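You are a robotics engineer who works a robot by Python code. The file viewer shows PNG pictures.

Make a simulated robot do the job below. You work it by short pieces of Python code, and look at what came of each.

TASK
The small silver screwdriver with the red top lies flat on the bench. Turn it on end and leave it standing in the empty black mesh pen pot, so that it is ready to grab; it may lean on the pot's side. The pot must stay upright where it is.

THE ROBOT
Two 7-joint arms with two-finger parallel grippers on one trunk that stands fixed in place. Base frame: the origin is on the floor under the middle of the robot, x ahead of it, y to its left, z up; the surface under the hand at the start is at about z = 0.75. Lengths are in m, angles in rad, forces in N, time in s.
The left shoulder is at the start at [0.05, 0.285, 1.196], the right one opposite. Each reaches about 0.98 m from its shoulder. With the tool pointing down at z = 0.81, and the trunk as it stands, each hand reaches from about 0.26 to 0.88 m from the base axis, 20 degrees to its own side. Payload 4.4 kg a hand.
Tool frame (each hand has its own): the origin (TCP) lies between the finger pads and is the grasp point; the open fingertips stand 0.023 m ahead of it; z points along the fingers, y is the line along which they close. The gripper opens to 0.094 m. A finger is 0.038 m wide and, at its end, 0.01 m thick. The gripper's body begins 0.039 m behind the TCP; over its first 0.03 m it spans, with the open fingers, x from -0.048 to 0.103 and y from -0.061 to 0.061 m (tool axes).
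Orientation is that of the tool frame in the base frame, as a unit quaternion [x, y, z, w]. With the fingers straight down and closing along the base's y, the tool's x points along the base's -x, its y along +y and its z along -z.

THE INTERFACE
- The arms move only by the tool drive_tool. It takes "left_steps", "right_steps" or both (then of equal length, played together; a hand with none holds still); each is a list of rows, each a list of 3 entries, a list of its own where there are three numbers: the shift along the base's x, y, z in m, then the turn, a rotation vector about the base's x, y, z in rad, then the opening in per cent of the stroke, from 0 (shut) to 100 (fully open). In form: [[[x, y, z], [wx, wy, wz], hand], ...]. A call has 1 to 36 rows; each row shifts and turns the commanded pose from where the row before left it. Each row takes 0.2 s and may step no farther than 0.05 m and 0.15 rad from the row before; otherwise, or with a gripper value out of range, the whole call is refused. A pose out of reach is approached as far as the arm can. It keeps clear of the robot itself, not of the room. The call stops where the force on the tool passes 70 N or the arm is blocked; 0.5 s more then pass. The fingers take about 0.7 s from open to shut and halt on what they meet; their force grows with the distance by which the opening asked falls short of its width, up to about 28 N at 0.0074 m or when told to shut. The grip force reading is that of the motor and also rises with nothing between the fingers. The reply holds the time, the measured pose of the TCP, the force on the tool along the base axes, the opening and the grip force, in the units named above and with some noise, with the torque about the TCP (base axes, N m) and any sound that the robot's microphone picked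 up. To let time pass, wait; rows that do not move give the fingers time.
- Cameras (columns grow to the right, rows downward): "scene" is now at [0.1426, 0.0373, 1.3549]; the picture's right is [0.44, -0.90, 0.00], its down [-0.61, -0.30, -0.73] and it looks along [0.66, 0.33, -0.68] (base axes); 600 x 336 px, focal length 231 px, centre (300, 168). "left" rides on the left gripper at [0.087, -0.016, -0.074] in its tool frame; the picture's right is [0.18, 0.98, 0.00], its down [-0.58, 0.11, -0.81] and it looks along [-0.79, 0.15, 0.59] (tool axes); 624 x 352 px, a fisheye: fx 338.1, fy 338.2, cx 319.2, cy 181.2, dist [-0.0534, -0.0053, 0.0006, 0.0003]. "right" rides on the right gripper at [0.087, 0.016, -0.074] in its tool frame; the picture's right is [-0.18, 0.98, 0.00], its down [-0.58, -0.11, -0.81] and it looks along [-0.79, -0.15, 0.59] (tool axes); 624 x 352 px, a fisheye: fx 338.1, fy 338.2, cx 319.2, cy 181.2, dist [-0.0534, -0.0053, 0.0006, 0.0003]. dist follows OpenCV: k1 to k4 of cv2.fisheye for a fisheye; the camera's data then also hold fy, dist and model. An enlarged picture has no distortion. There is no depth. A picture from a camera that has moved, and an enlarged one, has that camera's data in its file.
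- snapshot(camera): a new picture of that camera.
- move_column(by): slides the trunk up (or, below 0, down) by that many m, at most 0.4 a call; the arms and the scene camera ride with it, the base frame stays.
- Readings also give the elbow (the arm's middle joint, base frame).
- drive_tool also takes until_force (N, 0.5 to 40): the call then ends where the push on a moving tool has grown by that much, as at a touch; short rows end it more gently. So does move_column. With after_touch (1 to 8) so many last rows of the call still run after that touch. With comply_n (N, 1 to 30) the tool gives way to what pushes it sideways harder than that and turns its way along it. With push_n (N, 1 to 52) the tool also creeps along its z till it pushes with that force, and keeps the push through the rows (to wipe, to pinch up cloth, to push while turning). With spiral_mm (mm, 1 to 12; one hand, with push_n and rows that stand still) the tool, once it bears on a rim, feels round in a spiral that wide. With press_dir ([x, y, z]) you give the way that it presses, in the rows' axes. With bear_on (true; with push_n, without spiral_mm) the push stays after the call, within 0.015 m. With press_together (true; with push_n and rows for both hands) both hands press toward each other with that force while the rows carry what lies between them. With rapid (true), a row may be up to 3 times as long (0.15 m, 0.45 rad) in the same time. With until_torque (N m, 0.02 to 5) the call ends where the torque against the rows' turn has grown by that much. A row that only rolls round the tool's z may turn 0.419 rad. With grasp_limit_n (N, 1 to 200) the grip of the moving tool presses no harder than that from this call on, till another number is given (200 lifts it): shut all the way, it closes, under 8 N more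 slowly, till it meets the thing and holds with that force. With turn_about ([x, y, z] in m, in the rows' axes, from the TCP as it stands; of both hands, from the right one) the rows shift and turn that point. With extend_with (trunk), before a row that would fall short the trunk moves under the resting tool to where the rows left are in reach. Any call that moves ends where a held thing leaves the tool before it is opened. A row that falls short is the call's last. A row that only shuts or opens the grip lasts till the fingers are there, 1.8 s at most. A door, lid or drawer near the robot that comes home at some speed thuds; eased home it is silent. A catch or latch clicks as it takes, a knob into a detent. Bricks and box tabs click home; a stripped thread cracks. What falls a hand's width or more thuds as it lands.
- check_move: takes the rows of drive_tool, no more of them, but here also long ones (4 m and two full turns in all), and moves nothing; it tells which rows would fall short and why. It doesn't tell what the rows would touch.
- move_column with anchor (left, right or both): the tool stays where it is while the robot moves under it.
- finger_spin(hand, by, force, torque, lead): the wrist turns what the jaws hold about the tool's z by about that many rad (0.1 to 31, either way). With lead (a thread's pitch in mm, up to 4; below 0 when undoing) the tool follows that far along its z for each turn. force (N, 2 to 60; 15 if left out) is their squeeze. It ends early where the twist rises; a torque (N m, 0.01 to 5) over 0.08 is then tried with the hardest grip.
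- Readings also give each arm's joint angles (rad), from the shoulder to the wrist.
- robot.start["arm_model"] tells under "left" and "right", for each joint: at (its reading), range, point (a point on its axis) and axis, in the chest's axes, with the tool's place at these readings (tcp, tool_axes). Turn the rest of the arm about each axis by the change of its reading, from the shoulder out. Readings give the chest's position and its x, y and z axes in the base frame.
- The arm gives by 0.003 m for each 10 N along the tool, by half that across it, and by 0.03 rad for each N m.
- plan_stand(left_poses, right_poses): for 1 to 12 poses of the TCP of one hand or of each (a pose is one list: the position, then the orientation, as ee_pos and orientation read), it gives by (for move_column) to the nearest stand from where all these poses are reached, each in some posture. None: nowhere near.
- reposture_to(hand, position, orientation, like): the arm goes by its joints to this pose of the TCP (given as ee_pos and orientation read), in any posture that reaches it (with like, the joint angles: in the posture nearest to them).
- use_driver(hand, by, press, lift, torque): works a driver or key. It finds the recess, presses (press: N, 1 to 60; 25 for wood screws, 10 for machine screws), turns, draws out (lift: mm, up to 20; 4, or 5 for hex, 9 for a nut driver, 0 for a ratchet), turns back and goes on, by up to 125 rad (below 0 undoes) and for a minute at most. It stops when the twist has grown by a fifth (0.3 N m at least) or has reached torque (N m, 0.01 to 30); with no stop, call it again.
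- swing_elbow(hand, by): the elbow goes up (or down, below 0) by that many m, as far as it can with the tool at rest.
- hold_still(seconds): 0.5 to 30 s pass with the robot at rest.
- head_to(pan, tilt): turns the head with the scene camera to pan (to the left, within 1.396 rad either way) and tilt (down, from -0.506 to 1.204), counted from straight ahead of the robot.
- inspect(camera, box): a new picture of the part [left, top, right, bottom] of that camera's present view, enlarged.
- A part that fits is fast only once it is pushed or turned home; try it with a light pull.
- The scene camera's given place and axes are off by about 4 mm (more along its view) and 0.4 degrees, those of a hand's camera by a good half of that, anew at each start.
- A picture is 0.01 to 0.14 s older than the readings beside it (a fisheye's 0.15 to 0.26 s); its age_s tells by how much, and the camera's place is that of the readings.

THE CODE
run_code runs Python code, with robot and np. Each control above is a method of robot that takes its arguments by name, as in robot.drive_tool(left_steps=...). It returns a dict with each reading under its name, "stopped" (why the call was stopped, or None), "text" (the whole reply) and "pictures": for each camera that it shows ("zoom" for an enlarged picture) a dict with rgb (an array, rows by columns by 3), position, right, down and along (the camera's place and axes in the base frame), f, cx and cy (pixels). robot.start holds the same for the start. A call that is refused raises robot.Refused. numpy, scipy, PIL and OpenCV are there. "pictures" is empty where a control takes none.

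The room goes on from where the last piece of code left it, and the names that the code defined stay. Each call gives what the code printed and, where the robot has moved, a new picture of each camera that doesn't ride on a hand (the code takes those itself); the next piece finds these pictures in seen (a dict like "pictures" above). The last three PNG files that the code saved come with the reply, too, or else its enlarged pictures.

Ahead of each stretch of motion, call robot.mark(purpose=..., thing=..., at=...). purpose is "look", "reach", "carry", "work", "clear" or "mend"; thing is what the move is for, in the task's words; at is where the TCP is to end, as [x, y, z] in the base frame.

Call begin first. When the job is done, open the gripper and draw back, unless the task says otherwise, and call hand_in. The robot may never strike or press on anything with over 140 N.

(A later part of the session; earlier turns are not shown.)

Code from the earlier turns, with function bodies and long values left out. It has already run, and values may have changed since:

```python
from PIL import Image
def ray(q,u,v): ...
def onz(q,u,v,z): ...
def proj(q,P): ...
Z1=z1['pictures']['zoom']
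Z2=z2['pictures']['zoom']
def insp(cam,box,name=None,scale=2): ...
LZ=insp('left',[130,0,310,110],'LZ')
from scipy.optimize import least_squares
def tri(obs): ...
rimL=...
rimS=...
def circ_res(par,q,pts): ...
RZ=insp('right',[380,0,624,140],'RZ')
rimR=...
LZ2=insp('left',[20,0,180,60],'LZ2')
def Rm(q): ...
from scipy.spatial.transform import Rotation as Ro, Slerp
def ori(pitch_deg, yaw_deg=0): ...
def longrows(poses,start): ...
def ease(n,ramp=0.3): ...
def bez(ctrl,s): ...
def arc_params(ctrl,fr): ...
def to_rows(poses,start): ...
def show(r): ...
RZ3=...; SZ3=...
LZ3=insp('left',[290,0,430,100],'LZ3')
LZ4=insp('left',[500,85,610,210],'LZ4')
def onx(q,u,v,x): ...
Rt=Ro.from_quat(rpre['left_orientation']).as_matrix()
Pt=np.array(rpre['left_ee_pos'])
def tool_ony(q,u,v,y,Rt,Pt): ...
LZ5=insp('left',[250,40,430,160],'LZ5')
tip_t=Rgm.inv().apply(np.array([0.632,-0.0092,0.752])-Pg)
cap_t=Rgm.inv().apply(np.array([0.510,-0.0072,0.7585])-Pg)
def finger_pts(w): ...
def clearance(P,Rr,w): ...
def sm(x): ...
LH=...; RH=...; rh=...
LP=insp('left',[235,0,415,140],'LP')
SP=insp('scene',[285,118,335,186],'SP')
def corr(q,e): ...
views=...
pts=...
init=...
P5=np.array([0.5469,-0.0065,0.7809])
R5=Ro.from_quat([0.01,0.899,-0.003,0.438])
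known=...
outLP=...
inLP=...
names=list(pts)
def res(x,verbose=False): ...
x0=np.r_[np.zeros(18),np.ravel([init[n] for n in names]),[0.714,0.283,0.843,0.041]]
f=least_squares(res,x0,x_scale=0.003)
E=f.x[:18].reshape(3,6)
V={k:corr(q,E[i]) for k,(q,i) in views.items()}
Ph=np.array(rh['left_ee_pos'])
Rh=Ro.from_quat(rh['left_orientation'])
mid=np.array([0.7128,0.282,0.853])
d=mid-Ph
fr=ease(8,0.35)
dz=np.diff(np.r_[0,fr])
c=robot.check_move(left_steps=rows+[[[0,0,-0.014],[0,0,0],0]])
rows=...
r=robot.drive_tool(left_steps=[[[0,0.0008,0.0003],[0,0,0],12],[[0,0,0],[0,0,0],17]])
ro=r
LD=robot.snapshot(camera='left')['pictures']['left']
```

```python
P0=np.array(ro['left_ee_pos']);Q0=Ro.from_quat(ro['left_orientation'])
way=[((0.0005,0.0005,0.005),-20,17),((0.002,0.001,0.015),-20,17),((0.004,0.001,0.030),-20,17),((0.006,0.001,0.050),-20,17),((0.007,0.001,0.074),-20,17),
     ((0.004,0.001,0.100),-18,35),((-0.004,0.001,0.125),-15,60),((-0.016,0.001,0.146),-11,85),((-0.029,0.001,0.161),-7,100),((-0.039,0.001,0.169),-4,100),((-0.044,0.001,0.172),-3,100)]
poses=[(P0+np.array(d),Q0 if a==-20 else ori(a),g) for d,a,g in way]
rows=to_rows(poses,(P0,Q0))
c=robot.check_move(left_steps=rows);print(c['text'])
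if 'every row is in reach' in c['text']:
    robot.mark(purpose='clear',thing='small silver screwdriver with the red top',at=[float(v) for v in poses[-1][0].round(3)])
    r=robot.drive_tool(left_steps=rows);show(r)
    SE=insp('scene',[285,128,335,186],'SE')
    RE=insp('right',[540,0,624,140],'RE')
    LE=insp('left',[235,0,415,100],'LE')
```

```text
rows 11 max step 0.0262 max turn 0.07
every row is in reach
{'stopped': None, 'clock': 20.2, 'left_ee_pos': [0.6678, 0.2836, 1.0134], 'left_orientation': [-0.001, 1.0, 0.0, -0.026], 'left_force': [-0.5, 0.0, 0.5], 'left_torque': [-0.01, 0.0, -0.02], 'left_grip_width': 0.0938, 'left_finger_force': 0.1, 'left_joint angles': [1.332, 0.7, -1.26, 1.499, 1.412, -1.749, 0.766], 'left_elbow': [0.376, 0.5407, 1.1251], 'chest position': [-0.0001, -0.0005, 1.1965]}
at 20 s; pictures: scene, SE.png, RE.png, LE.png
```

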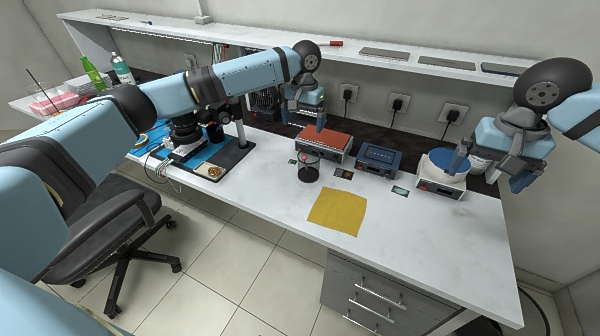

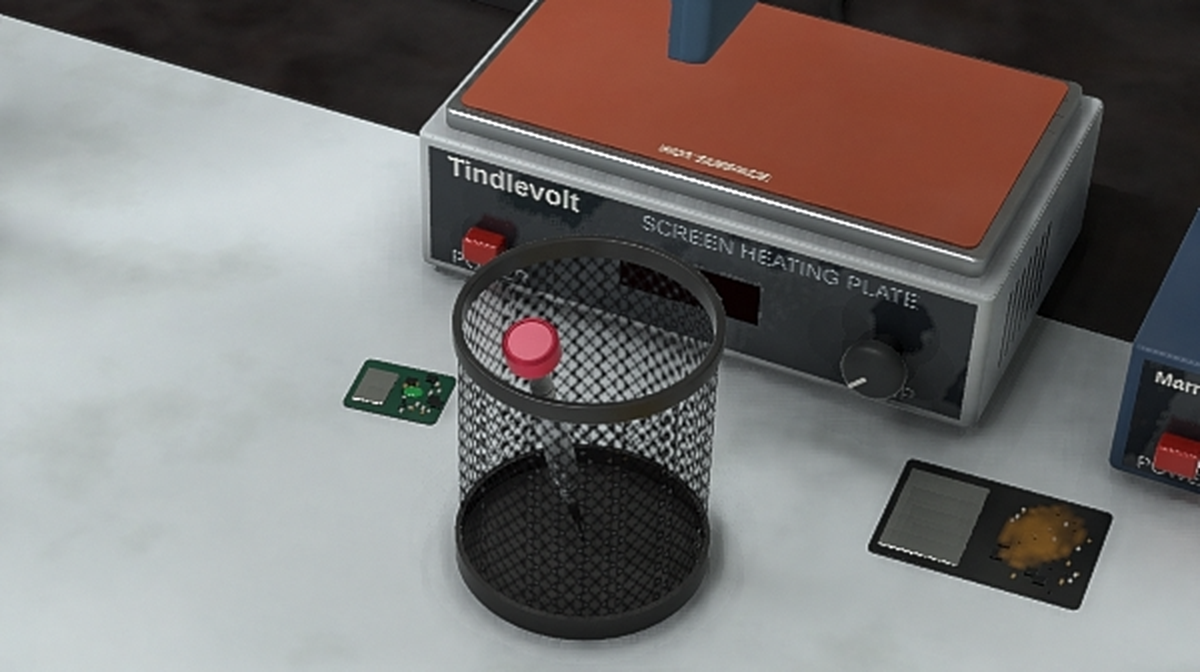

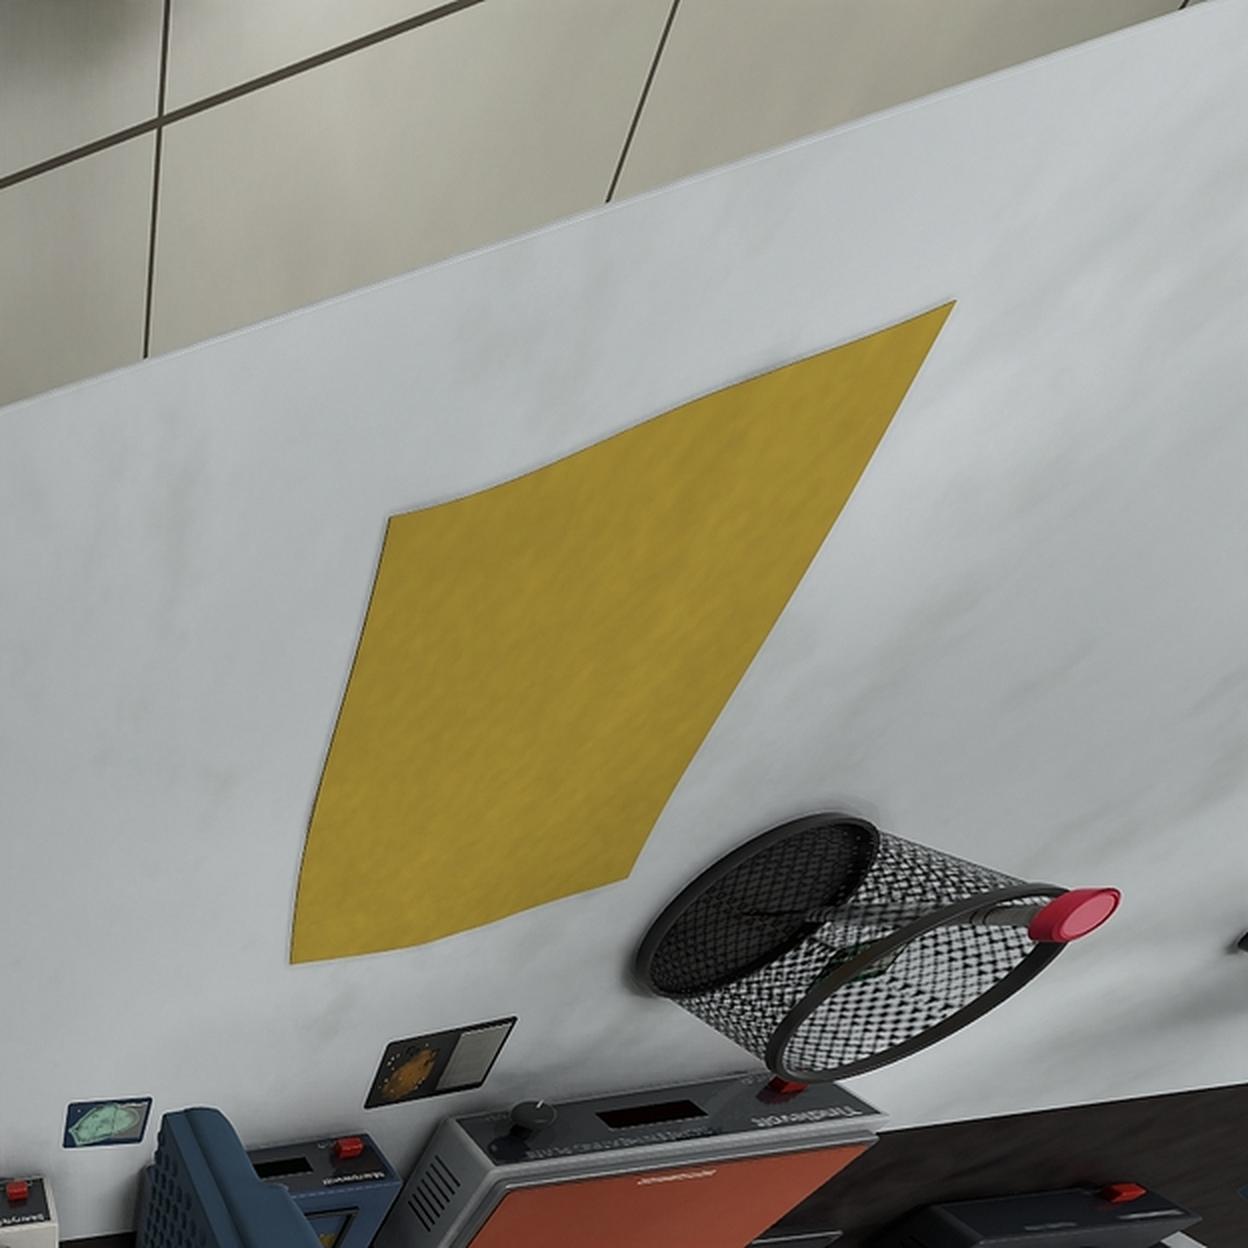

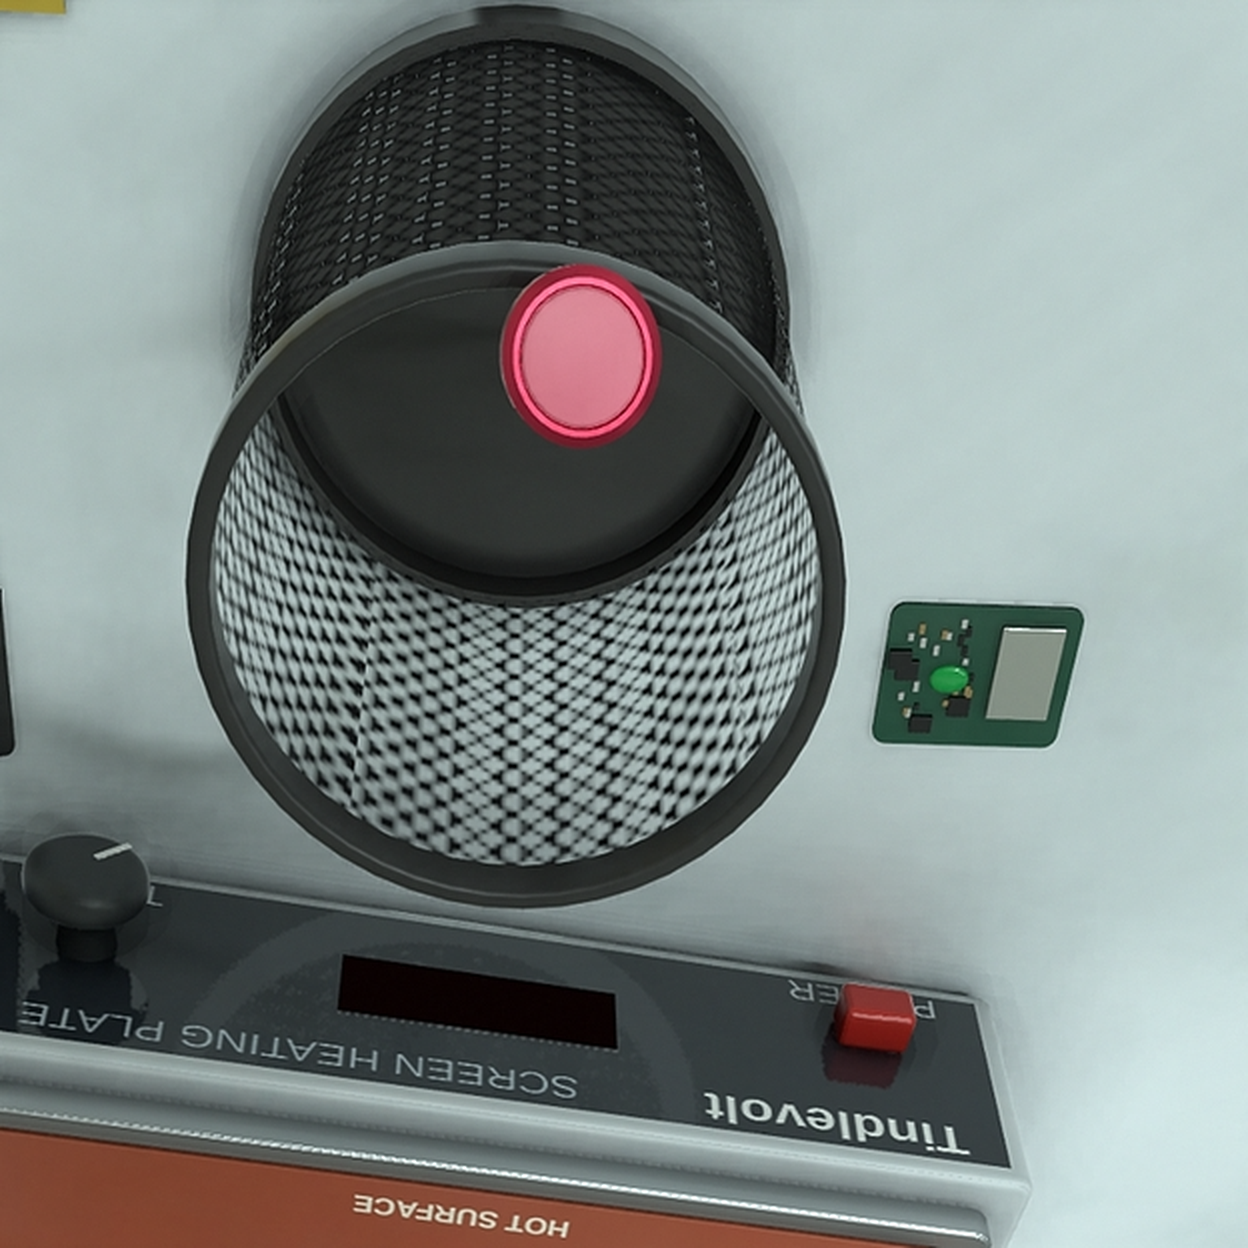

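```python
cL,cR,cS=corr(LE,E[0]),corr(RE,E[1]),corr(SE,E[2])
cap,_=tri([(cL,583/2,356/2),(cR,1090/2,912/2),(cS,531/2,341/2)]);tp,_2=tri([(cR,738/2,913/2),(cS,584/2,541/2)])
a=cap-tp;print('cap',cap.round(4),_,'tip',tp.round(4),_2,'lean',np.degrees(np.arccos(a[2]/np.linalg.norm(a))).round(1))
o=np.array([(187,580),(230,405),(340,285),(510,241),(700,290),(805,420),(846,580),(810,745),(690,868),(530,907),(350,858),(230,740)])/2
print('rim',least_squares(lambda p:circ_res([p[0],p[1],0.8435,p[2]],cL,o),[.713,.282,.041]).x.round(4))
```

```text
cap [0.6707 0.2815 0.8674] [0.0004, 0.0003, 0.0005] tip [0.7132 0.2815 0.7505] [0.0007, 0.0007] lean 20.0
rim [0.7113 0.2809 0.0426]
at 20 s; pictures: none, as the robot has not moved
```

Request:
hand_in()

```text
Handed in.
```

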